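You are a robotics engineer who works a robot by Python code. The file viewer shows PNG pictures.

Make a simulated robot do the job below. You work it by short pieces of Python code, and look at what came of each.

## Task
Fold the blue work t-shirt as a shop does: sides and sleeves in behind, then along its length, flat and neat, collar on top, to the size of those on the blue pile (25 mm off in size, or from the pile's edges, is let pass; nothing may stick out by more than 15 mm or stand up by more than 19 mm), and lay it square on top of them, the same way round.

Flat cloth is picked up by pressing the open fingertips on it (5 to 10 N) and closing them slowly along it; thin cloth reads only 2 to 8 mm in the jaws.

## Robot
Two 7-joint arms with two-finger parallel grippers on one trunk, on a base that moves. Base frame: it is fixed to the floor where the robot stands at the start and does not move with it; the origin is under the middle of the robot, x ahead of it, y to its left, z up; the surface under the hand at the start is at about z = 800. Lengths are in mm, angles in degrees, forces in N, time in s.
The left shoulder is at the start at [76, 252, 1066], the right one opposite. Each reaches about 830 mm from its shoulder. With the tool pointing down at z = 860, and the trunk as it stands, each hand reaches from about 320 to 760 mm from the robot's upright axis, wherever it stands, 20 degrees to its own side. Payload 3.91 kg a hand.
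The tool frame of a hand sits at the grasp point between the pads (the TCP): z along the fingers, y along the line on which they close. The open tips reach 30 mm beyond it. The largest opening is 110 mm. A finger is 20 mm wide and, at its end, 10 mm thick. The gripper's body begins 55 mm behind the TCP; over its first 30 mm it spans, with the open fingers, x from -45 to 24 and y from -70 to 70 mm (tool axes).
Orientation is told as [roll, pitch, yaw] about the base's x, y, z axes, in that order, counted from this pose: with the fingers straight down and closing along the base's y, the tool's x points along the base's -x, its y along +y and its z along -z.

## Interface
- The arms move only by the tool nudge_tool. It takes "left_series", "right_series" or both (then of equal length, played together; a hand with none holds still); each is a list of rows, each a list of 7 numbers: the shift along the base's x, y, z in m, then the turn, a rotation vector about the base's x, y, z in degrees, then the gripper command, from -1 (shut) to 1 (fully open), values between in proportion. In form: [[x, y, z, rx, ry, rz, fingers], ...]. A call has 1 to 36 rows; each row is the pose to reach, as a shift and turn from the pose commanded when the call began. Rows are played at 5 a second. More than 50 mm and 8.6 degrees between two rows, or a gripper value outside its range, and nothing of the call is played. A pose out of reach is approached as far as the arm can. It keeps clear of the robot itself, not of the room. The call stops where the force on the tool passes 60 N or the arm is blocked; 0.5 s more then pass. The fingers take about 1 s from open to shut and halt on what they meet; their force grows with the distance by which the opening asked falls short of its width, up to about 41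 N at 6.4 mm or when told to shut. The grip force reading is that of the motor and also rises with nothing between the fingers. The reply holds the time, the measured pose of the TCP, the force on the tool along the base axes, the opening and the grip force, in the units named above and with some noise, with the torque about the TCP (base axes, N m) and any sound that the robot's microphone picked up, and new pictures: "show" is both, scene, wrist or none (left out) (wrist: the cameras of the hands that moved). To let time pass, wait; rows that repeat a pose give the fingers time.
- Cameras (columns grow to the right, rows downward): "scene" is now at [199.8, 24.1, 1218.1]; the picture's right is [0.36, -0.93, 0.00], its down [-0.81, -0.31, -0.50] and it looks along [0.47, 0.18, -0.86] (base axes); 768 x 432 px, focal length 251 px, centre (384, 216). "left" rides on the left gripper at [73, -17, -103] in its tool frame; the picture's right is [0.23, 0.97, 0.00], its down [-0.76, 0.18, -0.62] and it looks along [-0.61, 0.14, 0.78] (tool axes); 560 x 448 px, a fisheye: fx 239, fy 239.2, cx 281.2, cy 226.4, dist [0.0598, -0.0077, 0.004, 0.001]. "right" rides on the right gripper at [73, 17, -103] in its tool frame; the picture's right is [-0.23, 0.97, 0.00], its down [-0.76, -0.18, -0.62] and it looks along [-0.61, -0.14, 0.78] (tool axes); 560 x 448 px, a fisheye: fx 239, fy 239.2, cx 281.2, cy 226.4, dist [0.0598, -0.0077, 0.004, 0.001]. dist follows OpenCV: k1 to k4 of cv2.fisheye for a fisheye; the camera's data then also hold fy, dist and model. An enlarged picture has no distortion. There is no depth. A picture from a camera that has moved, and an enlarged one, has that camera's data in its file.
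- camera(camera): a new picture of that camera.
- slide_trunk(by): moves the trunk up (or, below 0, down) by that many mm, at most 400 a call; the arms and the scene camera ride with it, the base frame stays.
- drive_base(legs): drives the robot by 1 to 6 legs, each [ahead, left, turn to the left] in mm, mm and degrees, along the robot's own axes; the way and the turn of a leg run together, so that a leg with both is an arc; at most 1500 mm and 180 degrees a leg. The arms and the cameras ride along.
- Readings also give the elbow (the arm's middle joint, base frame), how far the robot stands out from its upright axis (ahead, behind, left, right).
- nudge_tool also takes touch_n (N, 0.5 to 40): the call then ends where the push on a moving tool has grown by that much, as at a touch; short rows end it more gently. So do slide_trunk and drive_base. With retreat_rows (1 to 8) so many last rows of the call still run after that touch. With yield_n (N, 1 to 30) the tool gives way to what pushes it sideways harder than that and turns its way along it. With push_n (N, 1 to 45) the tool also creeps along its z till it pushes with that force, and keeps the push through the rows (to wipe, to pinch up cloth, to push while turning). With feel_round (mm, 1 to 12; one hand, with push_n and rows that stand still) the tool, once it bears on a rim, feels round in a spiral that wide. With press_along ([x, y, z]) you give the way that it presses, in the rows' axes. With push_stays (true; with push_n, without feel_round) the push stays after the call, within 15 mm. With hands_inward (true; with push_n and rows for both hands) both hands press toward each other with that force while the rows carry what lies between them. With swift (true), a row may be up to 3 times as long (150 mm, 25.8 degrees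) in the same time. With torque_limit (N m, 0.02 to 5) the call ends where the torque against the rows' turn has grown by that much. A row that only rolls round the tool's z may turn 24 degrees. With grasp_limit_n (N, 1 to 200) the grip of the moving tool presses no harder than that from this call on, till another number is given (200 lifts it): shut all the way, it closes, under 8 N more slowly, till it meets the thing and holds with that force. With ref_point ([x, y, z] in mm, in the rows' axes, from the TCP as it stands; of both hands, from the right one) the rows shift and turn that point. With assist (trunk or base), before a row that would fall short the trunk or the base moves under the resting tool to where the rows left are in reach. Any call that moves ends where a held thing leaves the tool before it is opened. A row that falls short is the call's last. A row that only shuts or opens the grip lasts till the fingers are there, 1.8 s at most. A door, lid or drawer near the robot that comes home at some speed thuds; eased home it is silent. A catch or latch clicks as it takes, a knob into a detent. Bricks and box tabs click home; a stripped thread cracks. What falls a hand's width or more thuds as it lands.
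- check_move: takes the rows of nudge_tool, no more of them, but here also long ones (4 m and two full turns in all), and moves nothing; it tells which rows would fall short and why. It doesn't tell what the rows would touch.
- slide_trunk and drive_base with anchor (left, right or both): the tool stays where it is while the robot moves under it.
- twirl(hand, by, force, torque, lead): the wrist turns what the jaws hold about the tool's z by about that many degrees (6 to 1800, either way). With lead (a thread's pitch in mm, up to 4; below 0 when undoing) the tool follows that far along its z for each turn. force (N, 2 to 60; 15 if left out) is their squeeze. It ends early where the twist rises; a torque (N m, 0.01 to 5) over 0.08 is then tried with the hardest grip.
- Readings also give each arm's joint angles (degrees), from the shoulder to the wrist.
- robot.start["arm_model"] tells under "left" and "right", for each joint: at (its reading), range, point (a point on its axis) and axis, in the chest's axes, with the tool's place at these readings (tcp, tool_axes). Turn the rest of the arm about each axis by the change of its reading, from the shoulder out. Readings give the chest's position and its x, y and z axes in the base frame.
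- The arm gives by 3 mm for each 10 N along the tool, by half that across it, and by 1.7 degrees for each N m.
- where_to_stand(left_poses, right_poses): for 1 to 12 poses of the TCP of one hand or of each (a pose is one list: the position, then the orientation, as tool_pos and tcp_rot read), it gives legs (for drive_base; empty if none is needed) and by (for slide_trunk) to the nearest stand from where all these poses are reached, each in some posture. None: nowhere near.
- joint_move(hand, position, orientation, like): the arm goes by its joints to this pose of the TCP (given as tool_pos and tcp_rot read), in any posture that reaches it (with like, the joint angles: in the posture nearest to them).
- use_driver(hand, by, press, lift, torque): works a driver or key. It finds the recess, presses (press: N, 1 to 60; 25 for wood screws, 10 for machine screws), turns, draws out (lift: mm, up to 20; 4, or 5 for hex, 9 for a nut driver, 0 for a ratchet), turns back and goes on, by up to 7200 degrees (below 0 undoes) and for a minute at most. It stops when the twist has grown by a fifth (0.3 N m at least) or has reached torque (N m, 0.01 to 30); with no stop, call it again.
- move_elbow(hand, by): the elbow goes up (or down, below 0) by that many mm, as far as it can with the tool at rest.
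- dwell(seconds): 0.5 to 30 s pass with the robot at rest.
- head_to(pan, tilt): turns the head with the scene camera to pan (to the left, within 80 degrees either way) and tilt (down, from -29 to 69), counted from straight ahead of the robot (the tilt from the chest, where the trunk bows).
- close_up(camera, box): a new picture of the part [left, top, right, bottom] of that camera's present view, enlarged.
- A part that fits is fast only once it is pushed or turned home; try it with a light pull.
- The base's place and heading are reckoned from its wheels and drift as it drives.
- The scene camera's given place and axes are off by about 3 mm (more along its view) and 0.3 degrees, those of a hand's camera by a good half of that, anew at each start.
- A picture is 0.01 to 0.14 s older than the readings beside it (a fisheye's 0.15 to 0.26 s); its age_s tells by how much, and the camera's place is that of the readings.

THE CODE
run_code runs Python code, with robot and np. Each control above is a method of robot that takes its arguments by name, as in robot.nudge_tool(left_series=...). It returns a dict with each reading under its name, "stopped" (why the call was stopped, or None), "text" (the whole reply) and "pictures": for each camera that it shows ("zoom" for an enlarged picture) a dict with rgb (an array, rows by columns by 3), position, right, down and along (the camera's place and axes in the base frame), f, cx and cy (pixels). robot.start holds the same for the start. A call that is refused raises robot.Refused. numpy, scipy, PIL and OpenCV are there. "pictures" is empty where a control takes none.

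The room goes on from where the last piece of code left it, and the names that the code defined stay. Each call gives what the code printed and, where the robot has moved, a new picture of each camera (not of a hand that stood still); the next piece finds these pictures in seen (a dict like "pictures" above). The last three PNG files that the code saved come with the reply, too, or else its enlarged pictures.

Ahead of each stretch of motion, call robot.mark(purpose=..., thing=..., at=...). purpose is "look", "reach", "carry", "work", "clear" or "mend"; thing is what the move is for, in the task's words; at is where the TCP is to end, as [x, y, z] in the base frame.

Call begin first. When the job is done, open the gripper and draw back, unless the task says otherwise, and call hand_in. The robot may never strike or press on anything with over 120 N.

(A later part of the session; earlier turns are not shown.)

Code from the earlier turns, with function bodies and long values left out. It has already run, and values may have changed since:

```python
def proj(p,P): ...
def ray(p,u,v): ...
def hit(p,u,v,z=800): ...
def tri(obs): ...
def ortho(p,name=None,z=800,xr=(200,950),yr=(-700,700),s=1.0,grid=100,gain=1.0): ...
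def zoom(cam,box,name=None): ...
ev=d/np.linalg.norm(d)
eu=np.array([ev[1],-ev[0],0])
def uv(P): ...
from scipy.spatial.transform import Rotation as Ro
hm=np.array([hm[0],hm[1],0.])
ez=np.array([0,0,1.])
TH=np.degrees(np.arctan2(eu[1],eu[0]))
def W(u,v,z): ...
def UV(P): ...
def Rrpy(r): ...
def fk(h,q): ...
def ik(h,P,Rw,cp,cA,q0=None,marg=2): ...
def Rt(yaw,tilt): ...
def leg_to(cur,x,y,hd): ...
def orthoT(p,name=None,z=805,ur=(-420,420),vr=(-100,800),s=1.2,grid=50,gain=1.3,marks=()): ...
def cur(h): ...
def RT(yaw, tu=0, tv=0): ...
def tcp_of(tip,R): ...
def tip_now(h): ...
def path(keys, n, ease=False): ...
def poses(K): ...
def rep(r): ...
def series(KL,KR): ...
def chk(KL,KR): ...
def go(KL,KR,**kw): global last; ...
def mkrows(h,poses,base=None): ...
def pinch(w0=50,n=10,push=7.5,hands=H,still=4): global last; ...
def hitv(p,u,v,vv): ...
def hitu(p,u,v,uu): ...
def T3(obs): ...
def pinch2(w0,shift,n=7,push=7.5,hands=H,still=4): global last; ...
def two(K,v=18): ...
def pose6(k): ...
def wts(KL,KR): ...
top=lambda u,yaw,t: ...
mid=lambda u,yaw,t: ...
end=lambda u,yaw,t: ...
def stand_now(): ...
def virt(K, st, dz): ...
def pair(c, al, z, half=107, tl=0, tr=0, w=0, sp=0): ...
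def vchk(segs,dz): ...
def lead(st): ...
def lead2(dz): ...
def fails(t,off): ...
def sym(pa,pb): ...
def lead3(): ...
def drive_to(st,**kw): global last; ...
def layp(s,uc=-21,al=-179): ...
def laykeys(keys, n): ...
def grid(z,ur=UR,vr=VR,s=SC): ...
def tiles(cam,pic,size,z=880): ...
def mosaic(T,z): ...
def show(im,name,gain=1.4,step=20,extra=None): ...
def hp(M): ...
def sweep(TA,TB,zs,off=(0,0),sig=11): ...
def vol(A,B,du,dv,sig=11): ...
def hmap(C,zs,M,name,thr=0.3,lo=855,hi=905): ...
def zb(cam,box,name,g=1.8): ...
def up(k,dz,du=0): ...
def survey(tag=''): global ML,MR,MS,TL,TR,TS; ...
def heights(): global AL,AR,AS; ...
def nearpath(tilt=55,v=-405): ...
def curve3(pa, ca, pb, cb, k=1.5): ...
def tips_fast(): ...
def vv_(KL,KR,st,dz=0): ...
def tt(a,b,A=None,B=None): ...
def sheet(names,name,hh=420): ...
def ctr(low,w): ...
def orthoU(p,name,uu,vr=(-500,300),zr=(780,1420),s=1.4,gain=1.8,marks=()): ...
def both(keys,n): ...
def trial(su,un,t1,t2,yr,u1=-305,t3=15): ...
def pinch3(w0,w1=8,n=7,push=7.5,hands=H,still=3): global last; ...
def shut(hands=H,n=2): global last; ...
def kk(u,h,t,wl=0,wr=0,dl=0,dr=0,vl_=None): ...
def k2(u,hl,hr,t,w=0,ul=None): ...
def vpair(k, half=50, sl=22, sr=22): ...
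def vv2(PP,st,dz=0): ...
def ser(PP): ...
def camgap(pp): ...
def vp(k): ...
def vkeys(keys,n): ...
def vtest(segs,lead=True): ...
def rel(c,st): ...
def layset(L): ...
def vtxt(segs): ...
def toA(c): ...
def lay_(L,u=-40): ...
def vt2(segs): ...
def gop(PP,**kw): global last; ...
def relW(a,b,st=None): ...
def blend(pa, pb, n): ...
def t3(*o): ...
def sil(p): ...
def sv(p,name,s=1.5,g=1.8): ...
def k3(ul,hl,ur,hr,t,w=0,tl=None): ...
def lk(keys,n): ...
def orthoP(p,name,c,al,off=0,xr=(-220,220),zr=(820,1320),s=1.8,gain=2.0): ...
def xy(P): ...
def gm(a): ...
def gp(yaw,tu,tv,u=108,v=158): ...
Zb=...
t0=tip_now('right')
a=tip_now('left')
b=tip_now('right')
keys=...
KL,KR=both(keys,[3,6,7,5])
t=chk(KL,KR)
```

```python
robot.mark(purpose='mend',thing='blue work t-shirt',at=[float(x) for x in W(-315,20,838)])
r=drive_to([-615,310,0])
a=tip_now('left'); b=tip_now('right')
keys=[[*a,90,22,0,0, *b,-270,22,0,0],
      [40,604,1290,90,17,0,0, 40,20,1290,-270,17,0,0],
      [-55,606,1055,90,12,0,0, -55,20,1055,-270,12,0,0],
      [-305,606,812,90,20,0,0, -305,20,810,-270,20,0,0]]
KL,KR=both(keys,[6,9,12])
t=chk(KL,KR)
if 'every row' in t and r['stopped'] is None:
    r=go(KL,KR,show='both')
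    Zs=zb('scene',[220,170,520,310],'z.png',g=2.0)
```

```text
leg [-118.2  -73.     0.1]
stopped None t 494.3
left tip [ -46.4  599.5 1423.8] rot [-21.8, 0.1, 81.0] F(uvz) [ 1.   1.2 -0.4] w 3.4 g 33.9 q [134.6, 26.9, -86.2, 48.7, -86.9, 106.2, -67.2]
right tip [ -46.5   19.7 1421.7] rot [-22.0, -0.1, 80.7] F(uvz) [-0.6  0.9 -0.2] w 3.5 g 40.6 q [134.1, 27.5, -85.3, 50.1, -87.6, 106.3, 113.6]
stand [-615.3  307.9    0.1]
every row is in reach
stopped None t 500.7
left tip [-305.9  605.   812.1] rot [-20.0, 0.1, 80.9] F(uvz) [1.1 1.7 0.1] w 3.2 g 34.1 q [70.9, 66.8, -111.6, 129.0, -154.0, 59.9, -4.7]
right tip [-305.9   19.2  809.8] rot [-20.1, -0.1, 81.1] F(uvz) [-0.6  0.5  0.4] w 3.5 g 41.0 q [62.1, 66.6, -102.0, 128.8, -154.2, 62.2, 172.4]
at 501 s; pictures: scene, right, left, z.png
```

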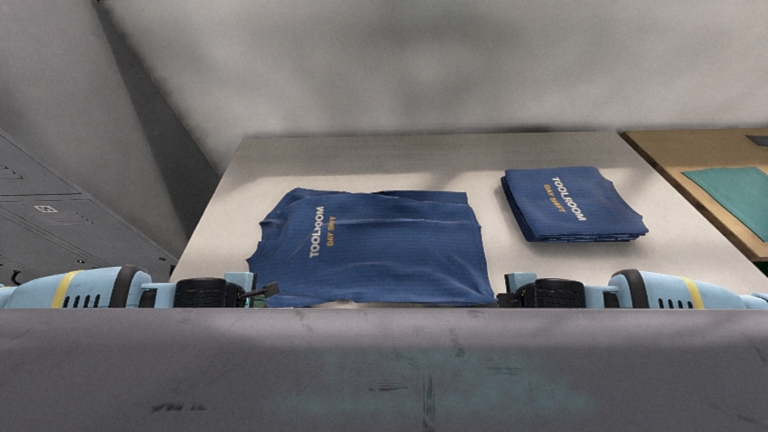

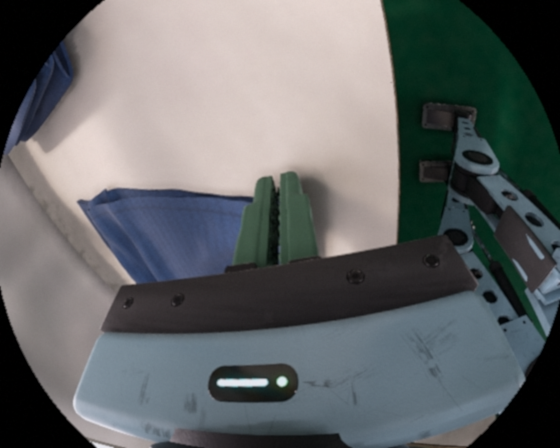

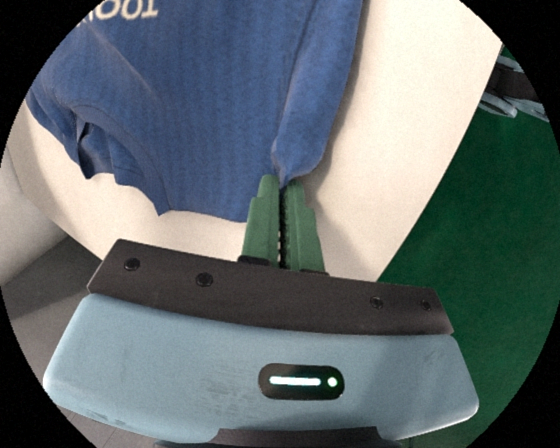

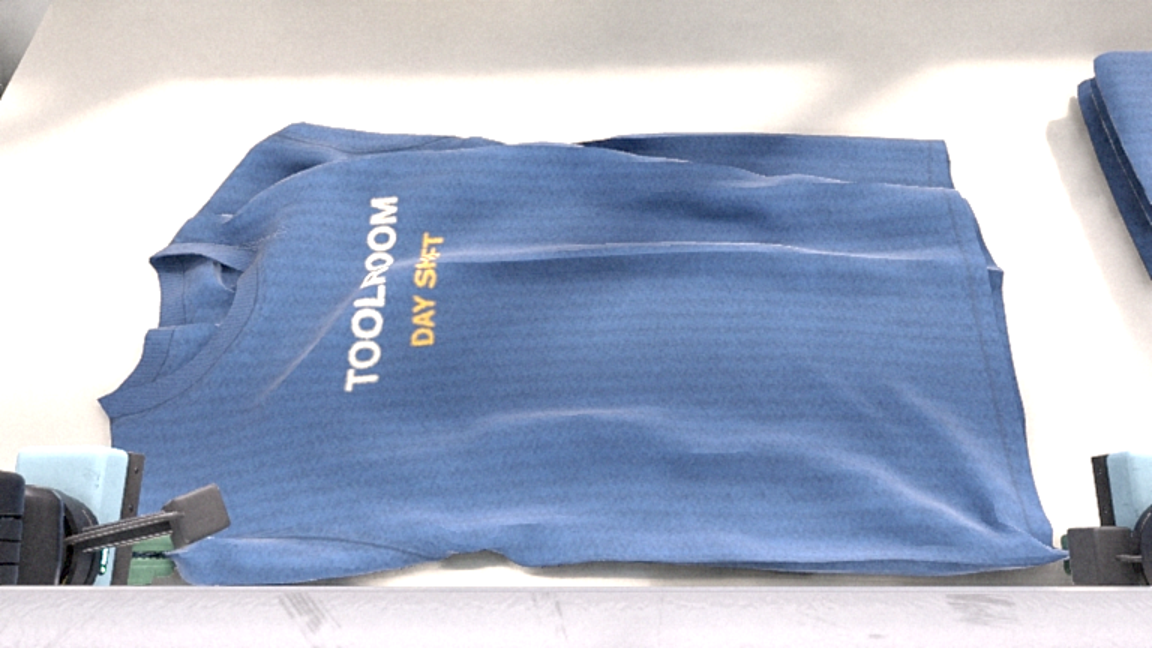

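```python
a=tip_now('left'); b=tip_now('right')
keys=[[*a,90,20,0,0,*b,-270,20,0,0],[*a,90,20,0,26,*b,-270,20,0,26],[-304,612,838,90,17,0,36,-300,12,832,-270,17,0,36],[-268,640,878,90,9,0,42,-262,12,875,-270,9,0,42],[-228,662,885,90,2,0,42,-228,20,888,-270,2,0,42]]
KL,KR=both(keys,[2,2,2,2]); t=chk(KL,KR)
if 'every row' in t:
    robot.mark(purpose='mend',thing='blue work t-shirt',at=[float(x) for x in W(-228,20,918)])
    r=go(KL,KR,show='none')
    Rx=robot.camera(camera='right')['pictures']['right']; Lx=robot.camera(camera='left')['pictures']['left']; Sx=robot.camera(camera='scene')['pictures']['scene']
    orthoT(Lx,'o1.png',z=804,ur=(-380,-40),vr=(460,740),s=2.6,grid=20,gain=1.6)
    orthoT(Rx,'o2.png',z=804,ur=(-380,-40),vr=(-40,200),s=2.6,grid=20,gain=1.6)
    orthoT(Sx,'o3.png',z=800,ur=(-400,460),vr=(-780,920),s=0.8,grid=50,gain=1.5)
```

```text
every row is in reach
stopped None t 503.3
left tip [-227.2  662.2  885.4] rot [-2.0, -0.2, 81.0] F(uvz) [ 1.1  1.6 -0.5] w 42.2 g 0.1 q [89.4, 65.7, -106.2, 110.6, -104.4, 67.6, -41.5]
right tip [-227.3   20.3  887.9] rot [-1.7, 0.0, 80.7] F(uvz) [-0.6  0.6  0.5] w 42.5 g 0.0 q [78.3, 58.7, -92.0, 113.2, -108.9, 75.8, 147.3]
at 503 s; pictures: scene, right, left, o1.png, o2.png, o3.png
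```

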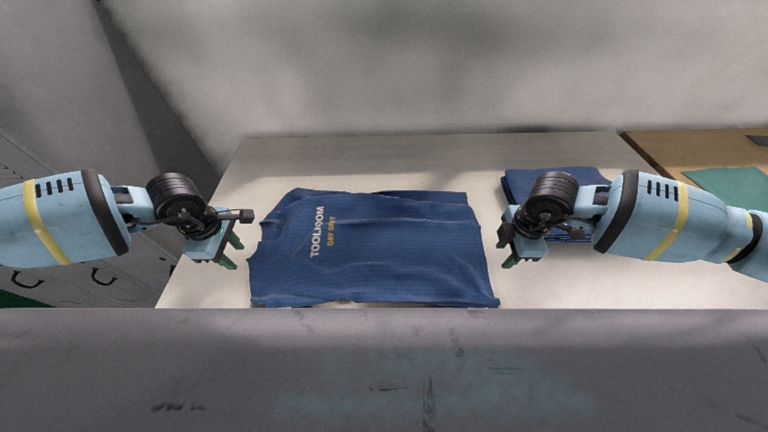

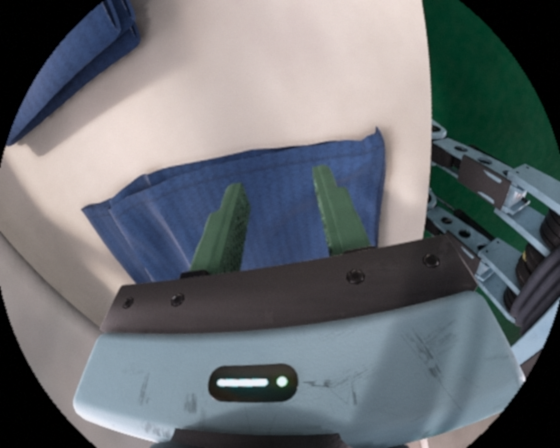

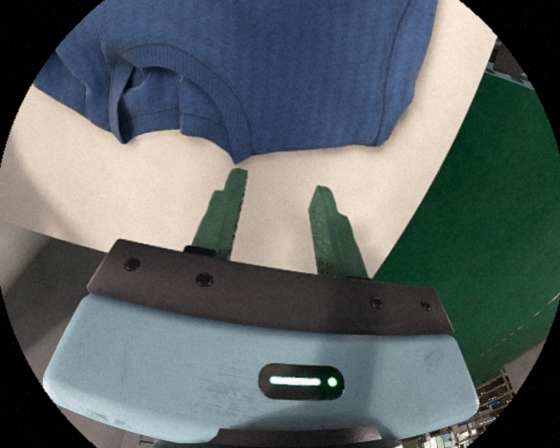

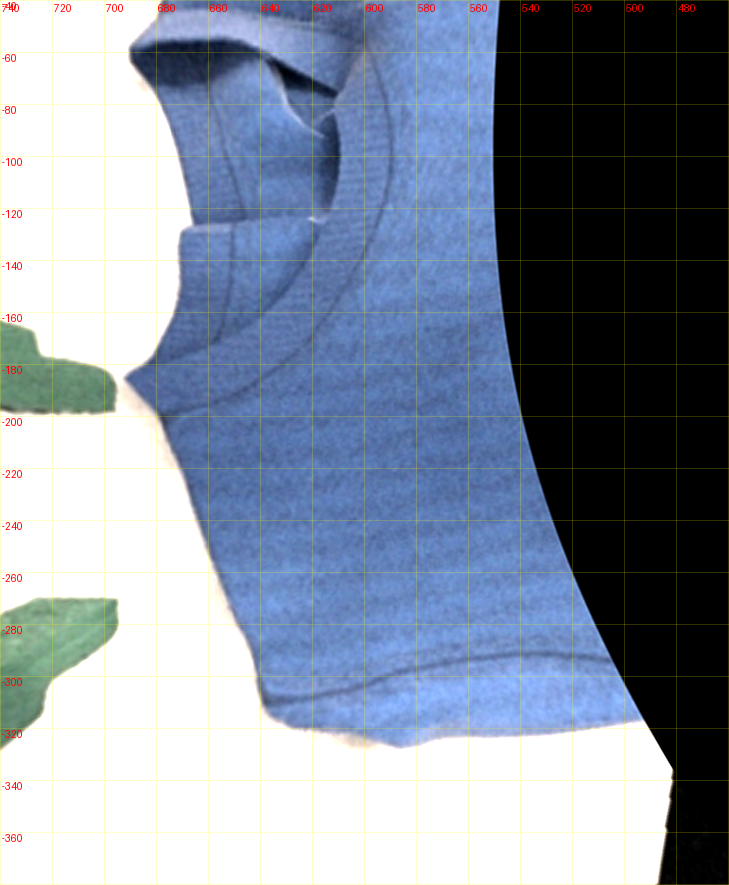

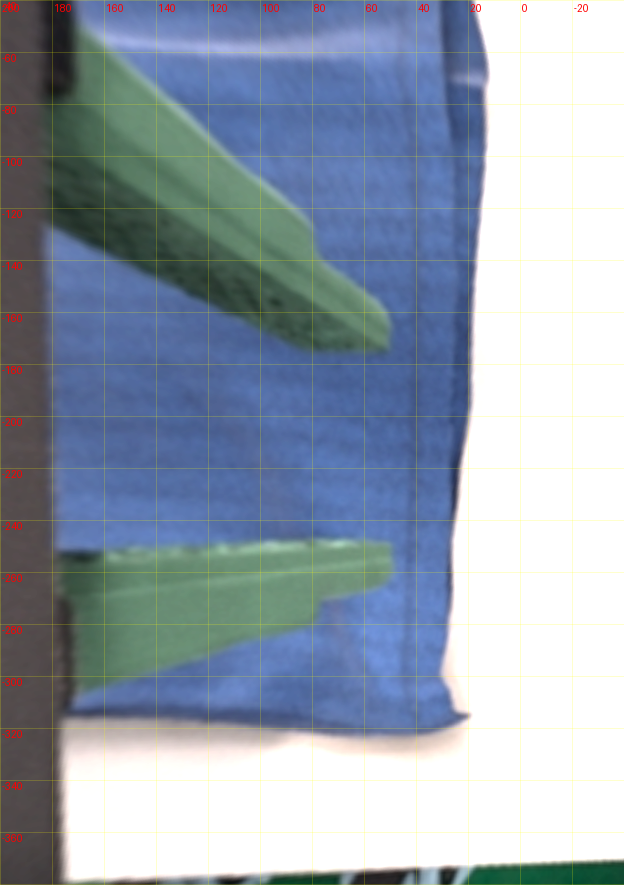

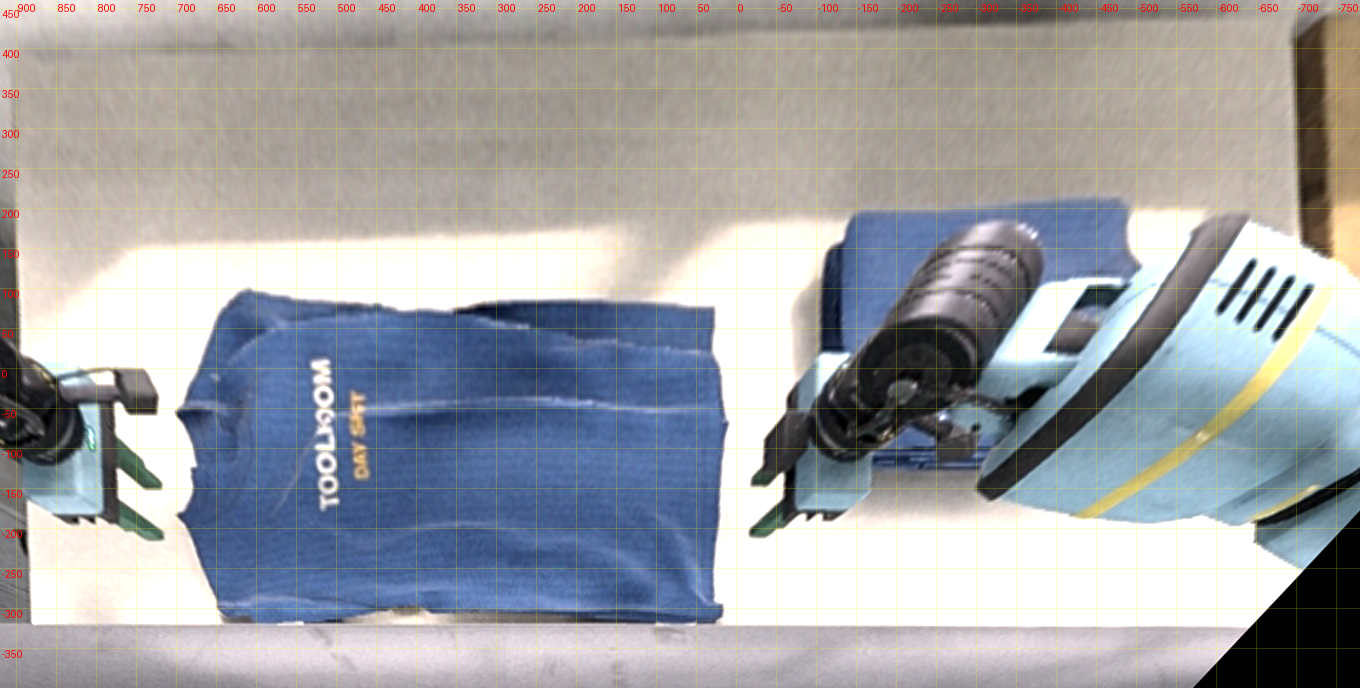

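```python
Za=zb('right',[320,100,420,200],'o1.png',g=1.9); Zb=zb('scene',[455,270,515,310],'o2.png',g=2.0)
```

```text
at 503 s; pictures: o1.png, o2.png
```

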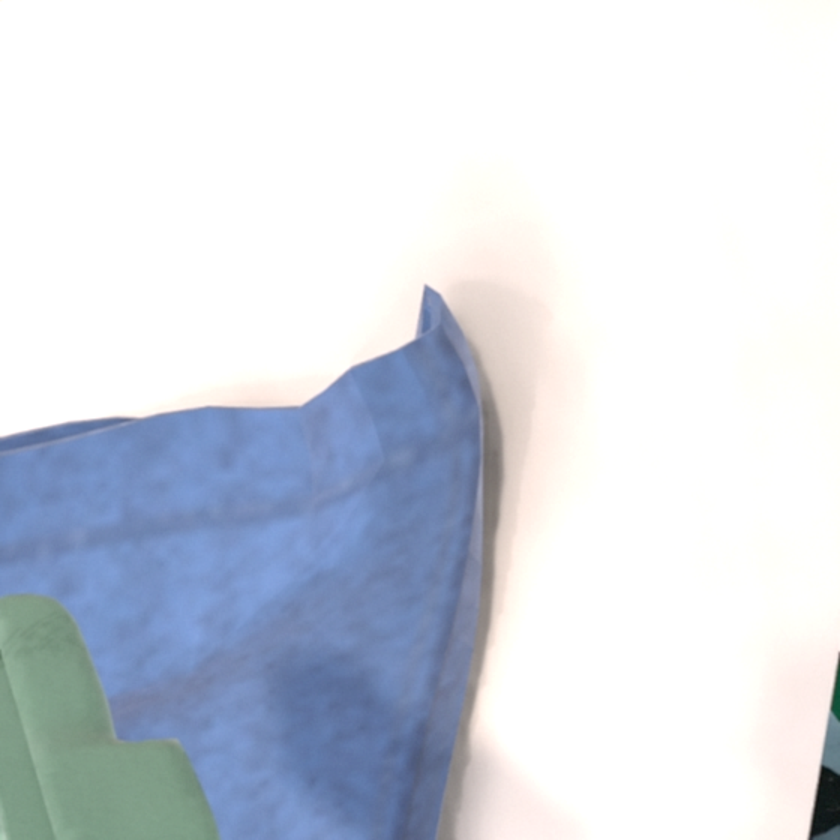

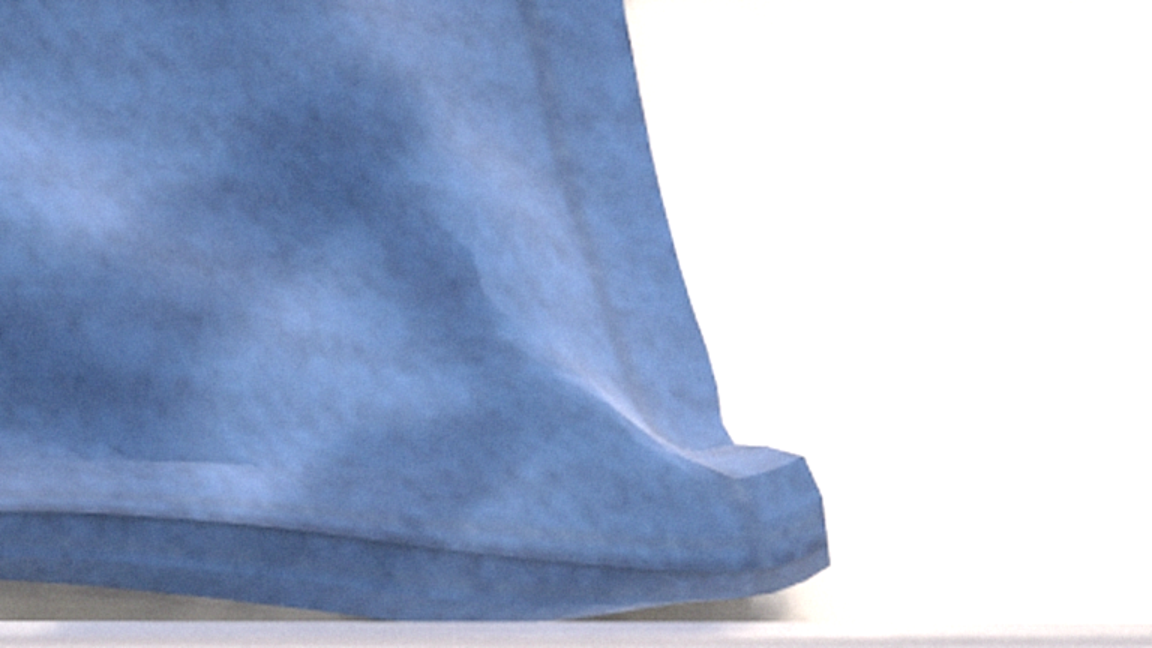

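```python
a=tip_now('left'); b=tip_now('right')
keys=[[*a,90,2,0,42,*b,-270,2,0,42],[-244,646,830,91,0,0,42,-215,46,830,-269,0,0,42],[-244,646,809,91,0,0,42,-215,46,809,-269,0,0,42],[-244,646,801.8,91,0,0,42,-215,46,801.8,-269,0,0,42]]
KL,KR=both(keys,[3,2,1]); t=chk(KL,KR)
if 'every row' in t:
    robot.mark(purpose='reach',thing='blue work t-shirt',at=[float(x) for x in W(-215,46,832)])
    r=go(KL,KR,show='none')
    r=pinch3(42)
    r=shut()
    Zq=zb('left',[160,90,400,270],'o1.png'); Zq2=zb('right',[160,90,460,270],'o2.png')
```

```text
every row is in reach
stopped None t 505.1
left tip [-244.5  646.4  801.4] rot [-0.2, 0.2, 81.7] F(uvz) [ 1.2  1.5 -0.1] w 42.2 g 0.0 q [79.7, 59.7, -108.5, 104.4, -110.1, 59.3, -37.5]
right tip [-215.4   46.1  802.4] rot [-0.3, 0.1, 81.7] F(uvz) [-0.7  0.5  1.3] w 41.5 g 0.1 q [71.8, 48.9, -95.9, 100.5, -113.4, 68.5, 146.2]
stopped None t 508.8
left tip [-243.6  646.   800. ] rot [-0.3, 0.3, 81.5] F(uvz) [2.  0.6 6.2] w 7.3 g 1.7 q [79.3, 59.5, -108.3, 104.0, -110.1, 59.1, -37.8]
right tip [-215.5   46.2  801. ] rot [-0.5, 0.2, 81.7] F(uvz) [-1.2  0.2  7.6] w 6.5 g 2.5 q [71.6, 48.8, -95.8, 100.4, -113.8, 68.5, 146.4]
stopped None t 509.5
left tip [-243.6  645.9  800. ] rot [-0.1, 0.5, 81.5] F(uvz) [1.9 2.3 8.8] w 3.6 g 37.1 q [79.3, 59.4, -108.2, 103.7, -109.7, 59.2, -38.1]
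right tip [-215.3   46.5  801. ] rot [-0.5, 0.2, 81.7] F(uvz) [-1.   0.3  7.6] w 3.2 g 40.9 q [71.5, 48.7, -95.8, 100.4, -113.9, 68.4, 146.4]
at 510 s; pictures: scene, right, left, o1.png, o2.png
```

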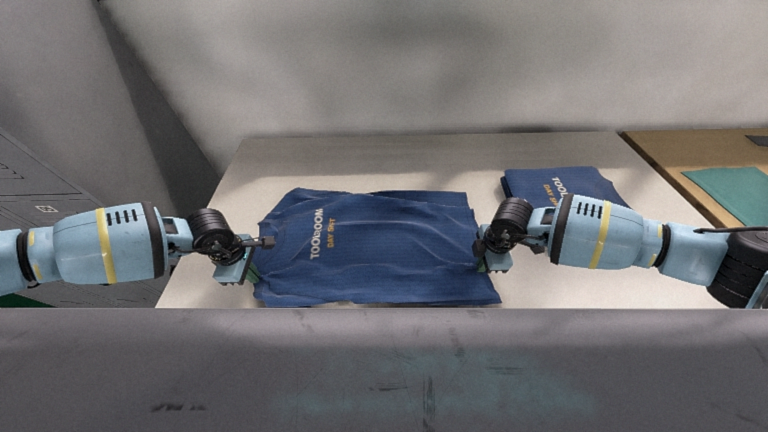

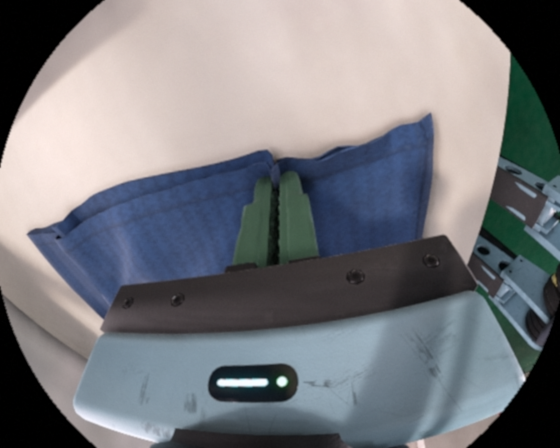

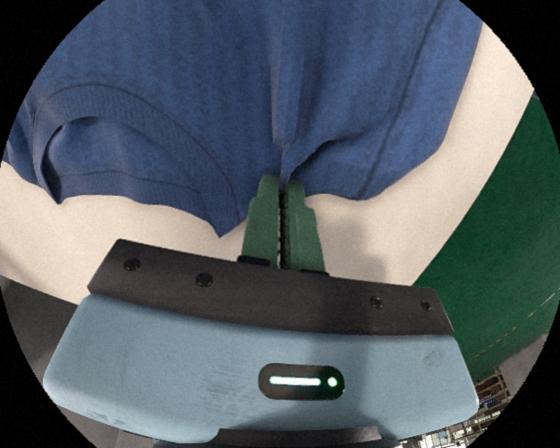

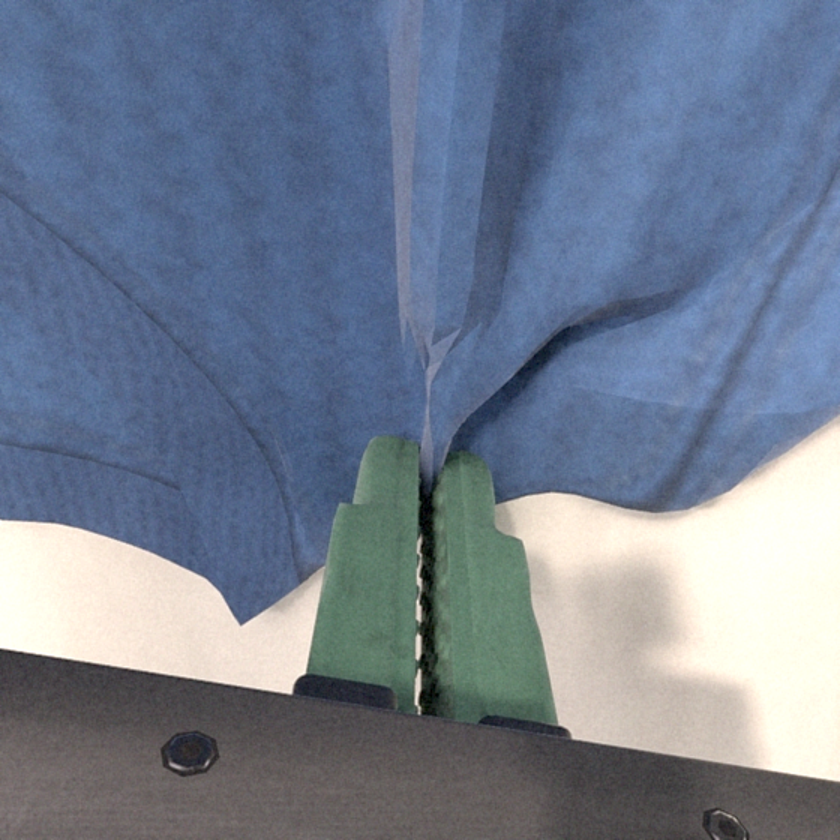

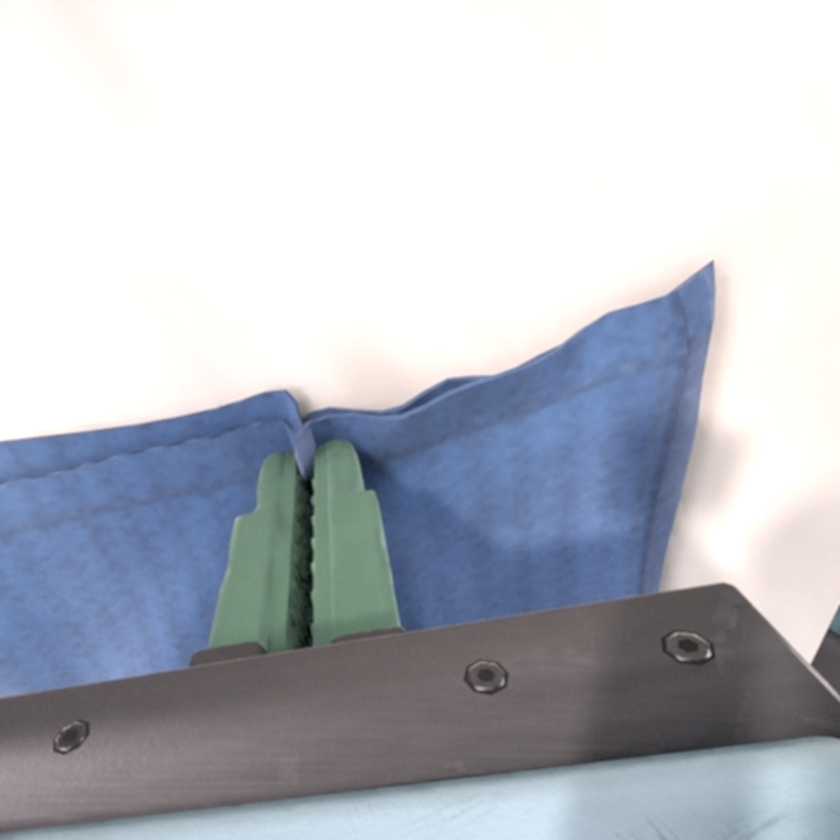

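```python
def edges(S):
    print('far',[UV(hit(S,a,b,800))[:2].round(0) for a,b in ((250,137),(430,134.5),(615,131))])
    print('left',[UV(hit(S,a,b,800))[:2].round(0) for a,b in ((241,139.5),(200,222),(156,306))])
edges(Sx)
print('near',[UV(hit(Rx,a,b,800))[:2].round(0) for a,b in ((423,5),(431,120),(429,230))],[UV(hit(Lx,a,b,800))[:2].round(0) for a,b in ((497,38),(440,170),(374,277))])
def reframe(du,dv,dth,at=(0,100)):
    # the true table point `at` shows at at+(du,dv); the true axes are turned by dth
    global hm,eu,ev,TH
    P=W(at[0]+du,at[1]+dv,0); Q=Ro.from_rotvec(ez*dth,degrees=True)
    eu,ev=Q.apply(eu),Q.apply(ev); TH+=dth; hm=P-at[0]*eu-at[1]*ev
    if 'RTH' in globals(): globals()['RTH']=Ro.from_rotvec(ez*TH,degrees=True)
reframe(12,21,2.0)
edges(Sx)
print('near',[UV(hit(Rx,a,b,800))[:2].round(0) for a,b in ((423,5),(431,120),(429,230))],[UV(hit(Lx,a,b,800))[:2].round(0) for a,b in ((497,38),(440,170),(374,277))])
print(stand_now(),tip_now('left'),tip_now('right'))
vl,vr=632,28
a=tip_now('left'); b=tip_now('right')
keys=[[*a,89,0,0,0, *b,-271,0,0,0],
      [-240,631,860,90,3,0,0, -232,31,860,-270,3,0,0],
      [-232,631,1000,90,4,0,0, -232,29,1000,-270,4,0,0],
      k2(-225,380,380,2),
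      k2(-250,535,535,2)]
KL,KR=both(keys,[3,5,6,6])
t=chk(KL,KR)
if 'every row' in t:
    robot.mark(purpose='work',thing='blue work t-shirt',at=[float(x) for x in W(-250,28,1365)])
    r=go(KL,KR,show='both')
    ps=robot.camera(camera='scene')['pictures']['scene']
    orthoU(ps,'o.png',-252,vr=(-50,750),zr=(780,1400),s=1.3,gain=2.2)
```

```text
far [array([396., 877.]), array([414., 111.]), array([ 439., -697.])]
left [array([378., 909.]), array([-54., 886.]), array([-315.,  878.])]
near [array([-371.,  -86.]), array([-375.,   20.]), array([-389.,  166.])] [array([-392.,  489.]), array([-397.,  639.]), array([-401.,  817.])]
far [array([410., 842.]), array([401.,  76.]), array([ 399., -732.])]
left [array([393., 875.]), array([-39., 867.]), array([-300.,  868.])]
near [array([-390.,  -94.]), array([-390.,   13.]), array([-400.,  159.])] [array([-391.,  482.]), array([-390.,  632.]), array([-389.,  810.])]
[-620.5  308.6   -1.9] [-237.1  633.5  800. ] [-229.8   33.5  801. ]
every row is in reach
stopped None t 514.0
left tip [-251.5  632.7 1330.8] rot [-1.8, -0.6, 82.9] F(uvz) [ 1.1  1.2 -1. ] w 3.6 g 36.6 q [147.1, 57.0, -101.1, 99.4, -59.6, 114.1, -41.7]
right tip [-250.7   28.1 1331.1] rot [-1.8, -0.1, 83.1] F(uvz) [-0.6  1.2 -0.5] w 3.2 g 41.0 q [146.1, 47.5, -102.4, 96.9, -56.2, 107.8, 139.3]
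at 515 s; pictures: scene, right, left, o.png
```

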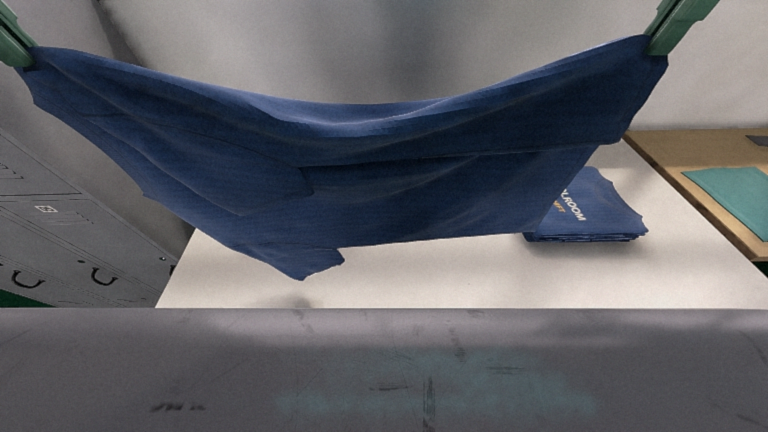

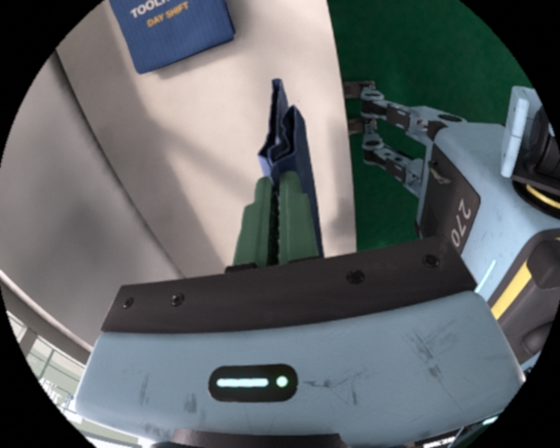

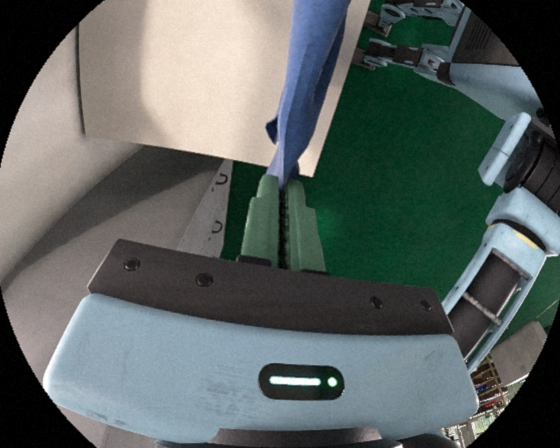

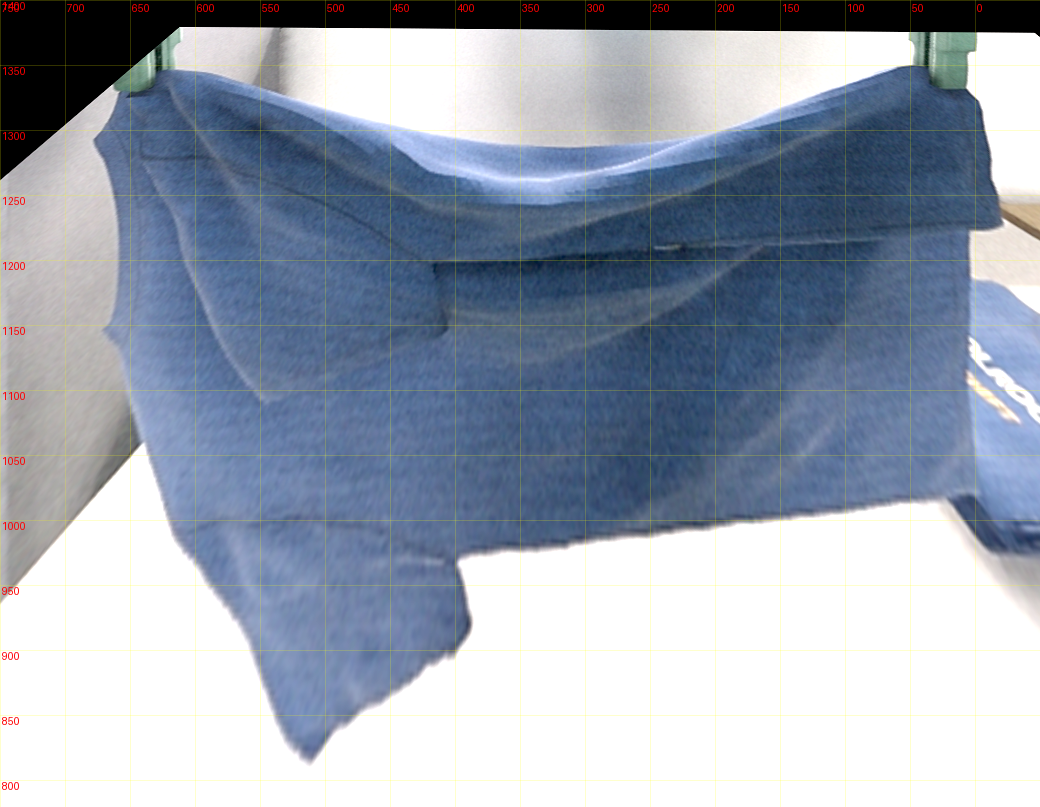

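```python
vl,vr=642,22
stA=np.array([-700,332,0.]); stB=np.array([-500,332,0.])
def pr_(keys,n): 
    KL,KR=both(keys,n); return list(zip(KL,KR))
A1=[k2(-335,535,535,2),k2(-362,505,505,0),k2(-290,440,440,3),k2(-170,322,322,6),k2(-30,185,185,12)]
for tB,sB in ((-15,-500),(-10,-490),(-5,-490),(0,-490)):
    B1=[k2(-30,185,185,12),k2(-30,185,185,12),k2(40,115,115,4),k2(100,52,52,tB/2),k2(130,14,13,tB)]
    print(tB,sB,vchk([(stA,pr_([A1[0]]+A1,1)),(np.array([-600,332,0.]),pr_(B1[:2],1)),(np.array([sB,332,0.]),pr_(B1,1))],0)[:420])
```

```text
-15 -500 left hand would fall short: row 9, 10 (row 9: the arm is stretched; short by 6.0 mm and 1.0 degrees; the last pose is in reach with the trunk moved by -100.0 mm; with assist the robot looks for a place from which the rows are in reach)
right hand would fall short: row 9, 10 (row 9: the arm is stretched; short by 7.0 mm and 1.0 degrees; the last pose is in reach with the trunk moved by -100.0 mm; with assist the robot
-10 -490 left hand would fall short: row 10 (row 10: the arm is stretched; short by 40.0 mm and 3.0 degrees; the last pose is in reach with the trunk moved by -150.0 mm; with assist the robot looks for a place from which the rows are in reach)
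right hand would fall short: row 10 (row 10: the arm is stretched; short by 43.0 mm and 4.0 degrees; the last pose is in reach with the trunk moved by -150.0 mm; with assist the robot l
-5 -490 left hand would fall short: row 10 (row 10: the arm is stretched; short by 28.0 mm and 1.0 degrees; the last pose is in reach with the trunk moved by -100.0 mm; with assist the robot looks for a place from which the rows are in reach)
right hand would fall short: row 10 (row 10: the arm is stretched; short by 31.0 mm and 1.0 degrees; the last pose is in reach with the trunk moved by -100.0 mm; with assist the robot l
0 -490 left hand would fall short: row 10 (row 10: the arm is stretched; short by 12.0 mm and 0.0 degrees; the last pose is in reach with the trunk moved by -100.0 mm; with assist the robot looks for a place from which the rows are in reach)
right hand would fall short: row 10 (row 10: the arm is stretched; short by 14.0 mm and 0.0 degrees; the last pose is in reach with the trunk moved by -100.0 mm; with assist the robot l
at 515 s; pictures: scene
```

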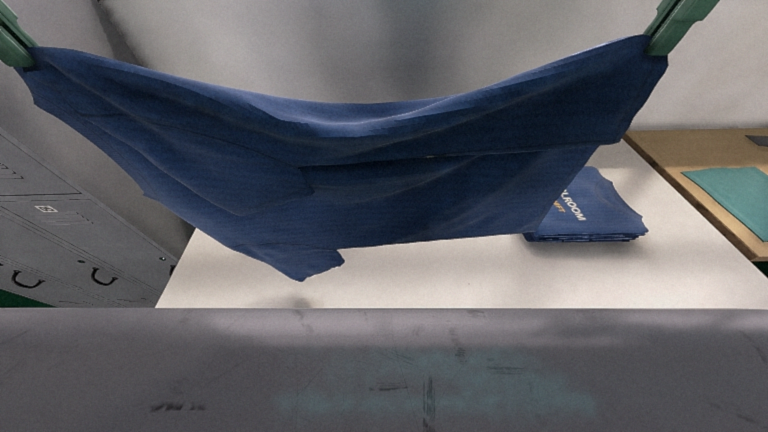

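```python
import re
def vck(segs):
    PL=[];PR=[]
    for st,dz,prs in segs:
        PL+=virt([p[0] for p in prs],np.array(st,float),dz); PR+=virt([p[1] for p in prs],np.array(st,float),dz)
    t=robot.check_move(left_series=mkrows('left',PL),right_series=mkrows('right',PR))['text']
    return [(m[0][0],m[1],m[2][:24],m[3]) for m in re.findall(r'(left|right) hand would fall short: row ([\d, ]+) \(row \d+: ([^;]*); short by ([\d.]+)',t)] or t
for tB,sB,dz in ((-20,-495,-150),(-15,-495,-150),(-15,-495,-200),(-25,-495,-220),(-8,-495,-150)):
    B1=[k2(-30,185,185,12),k2(-30,185,185,12),k2(40,115,115,4),k2(100,52,52,tB/2),k2(130,14,13,tB),k2(150,30,30,tB/2,w=26),k2(150,80,80,5,w=40)]
    print(tB,sB,dz,vck([(stA,0,pr_([A1[0]]+A1,1)),([-600,332,0.],0,pr_(B1[:2],1)),([sB,332,0.],0,pr_(B1[:2],1)),([sB,332,0.],dz,pr_(B1,1))]))
```

```text
-20 -495 -150 [('l', '11, 12, 13', 'the arm is stretched', '42.0'), ('r', '11, 12, 13', 'the arm is stretched', '44.0')]
-15 -495 -150 [('l', '11, 12', 'the arm is stretched', '32.0'), ('r', '11, 12, 13', 'the arm is stretched', '34.0')]
-15 -495 -200 [('l', '11, 12', 'the arm is stretched', '30.0'), ('r', '11, 12, 13', 'the arm is stretched', '31.0')]
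-25 -495 -220 [('l', '11, 12, 13', 'the arm is stretched', '51.0'), ('r', '11, 12, 13', 'the arm is stretched', '52.0')]
-8 -495 -150 [('l', '11, 12', 'the arm is stretched', '11.0'), ('r', '11, 12', 'the arm is stretched', '13.0')]
at 515 s; pictures: scene
```

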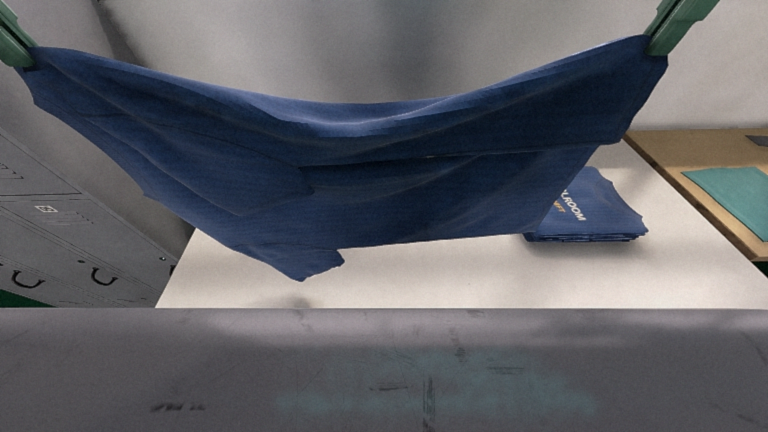

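```python
B1=[k2(-45,185,185,12),k2(-45,185,185,12),k2(25,115,115,7),k2(88,50,50,2),k2(115,13,12,0),k2(142,13,13,11,w=26),k2(140,70,70,12,w=40)]
print(vck([(stA,0,pr_([A1[0]]+A1,1)),([-600,332,0.],0,pr_(B1[:2],1)),([-490,332,0.],0,pr_(B1,1))]))
a=tip_now('left'); b=tip_now('right')
KL,KR=both([[*a,90,2,0,0,*b,-270,2,0,0],k2(-252,535,535,2)],[2])
robot.mark(purpose='work',thing='blue work t-shirt',at=[float(x) for x in W(115,22,842)])
r=go(KL,KR,show='none')
r=drive_to(stA)
a=tip_now('left'); b=tip_now('right')
KL,KR=both([[*a,90,2,0,0,*b,-270,2,0,0],k2(-368,510,510,0),k2(-362,490,490,0),k2(-300,438,438,3),k2(-185,322,322,6),k2(-45,185,185,12)],[2,1,3,6,7])
t=chk(KL,KR)
ps=r['pictures']['scene']; orthoU(ps,'o.png',a[0],vr=(-50,750),zr=(780,1400),s=1.3,gain=2.2)
```

```text
every row is in reach
stopped None t 516.3
left tip [-251.   641.3 1335.8] rot [-2.0, 0.2, 82.9] F(uvz) [ 1.1  0.7 -0.9] w 3.6 g 36.9 q [147.2, 57.9, -100.6, 98.3, -59.8, 115.0, -43.1]
right tip [-251.4   21.2 1335.5] rot [-1.8, -0.1, 83.0] F(uvz) [-0.6  0.9 -0.1] w 3.2 g 41.3 q [146.4, 48.1, -102.2, 96.3, -56.4, 108.8, 138.5]
leg [-79.9  22.2   1.9]
stopped None t 518.1
left tip [-341.   676.9 1335. ] rot [-1.9, 0.1, 84.8] F(uvz) [ 1.5  0.9 -0.9] w 3.6 g 36.7 q [147.2, 57.9, -100.6, 98.3, -59.8, 115.0, -43.1]
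right tip [-320.9   57.  1334.5] rot [-1.7, -0.1, 84.9] F(uvz) [-0.5  0.9  0. ] w 3.2 g 41.3 q [146.4, 48.1, -102.3, 96.3, -56.4, 108.8, 138.5]
stand [-697.1  332.2   -0.1]
every row is in reach
at 518 s; pictures: scene, right, left, o.png
```

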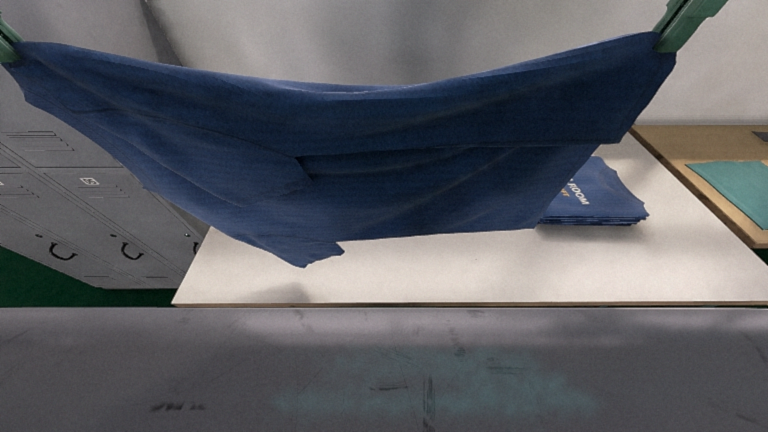

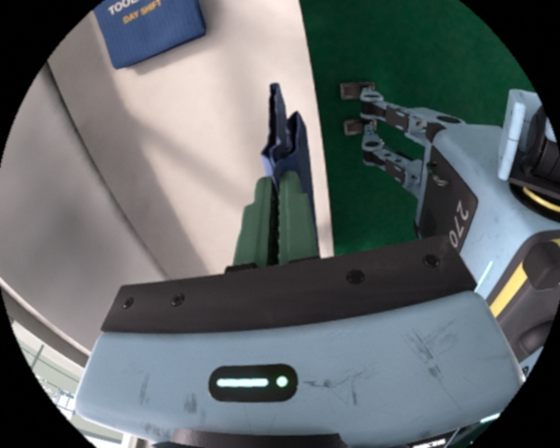

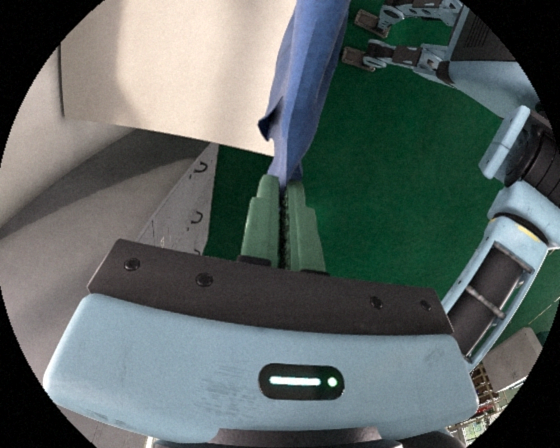

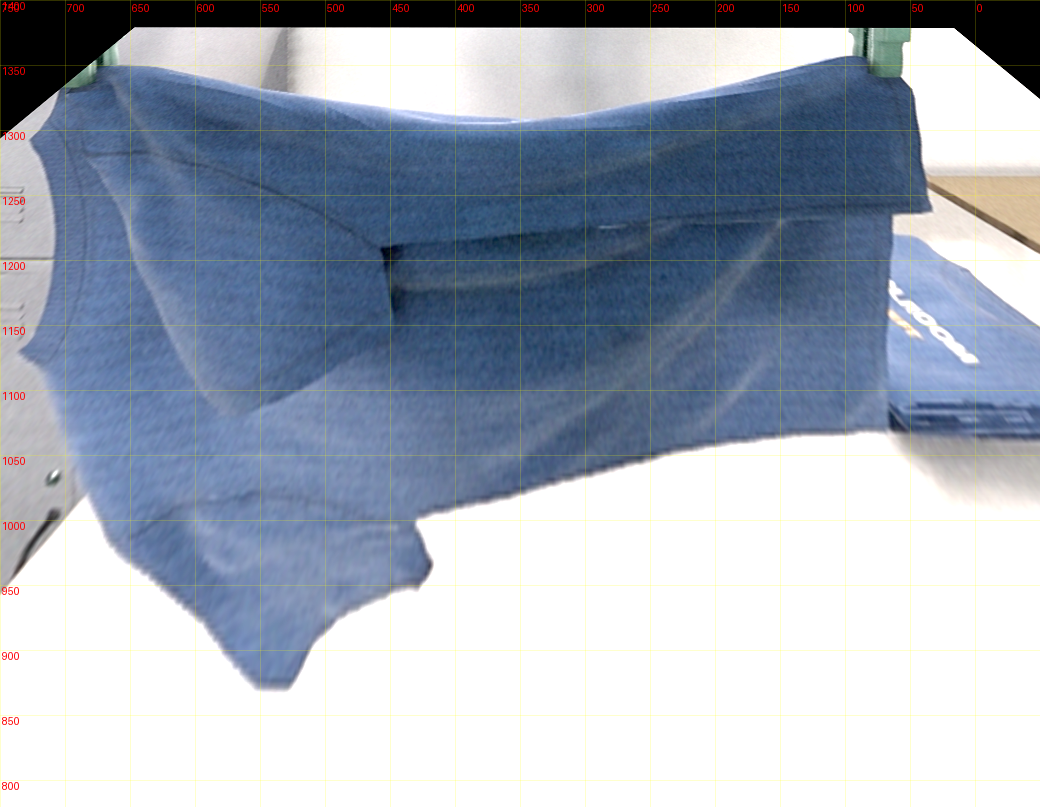

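```python
vl,vr=648,20
KL,KR=both([[*a,90,2,0,0,*b,-270,2,0,0],k2(-364,525,525,0),k2(-368,505,505,0),k2(-360,488,488,0),k2(-300,438,438,3),k2(-185,322,322,6),k2(-45,185,185,12)],[3,2,1,3,6,7])
t=chk(KL,KR)
if 'every row' in t:
    r=go(KL,KR,show='both')
    Zs=zb('scene',[200,130,540,320],'z.png',g=2.0)
```

```text
every row is in reach
stopped None t 527.1
left tip [-44.9 647.7 984.1] rot [-12.0, 0.3, 83.0] F(uvz) [ 0.7  0.9 -0.7] w 3.6 g 36.6 q [99.9, 28.6, -107.5, 48.9, -81.7, 67.0, -69.7]
right tip [-45.9  20.2 984.1] rot [-12.1, -0.2, 83.0] F(uvz) [-0.7  1.4  0.2] w 3.2 g 41.3 q [100.9, 28.1, -109.9, 49.2, -79.9, 65.9, 110.2]
at 528 s; pictures: scene, right, left, z.png
```

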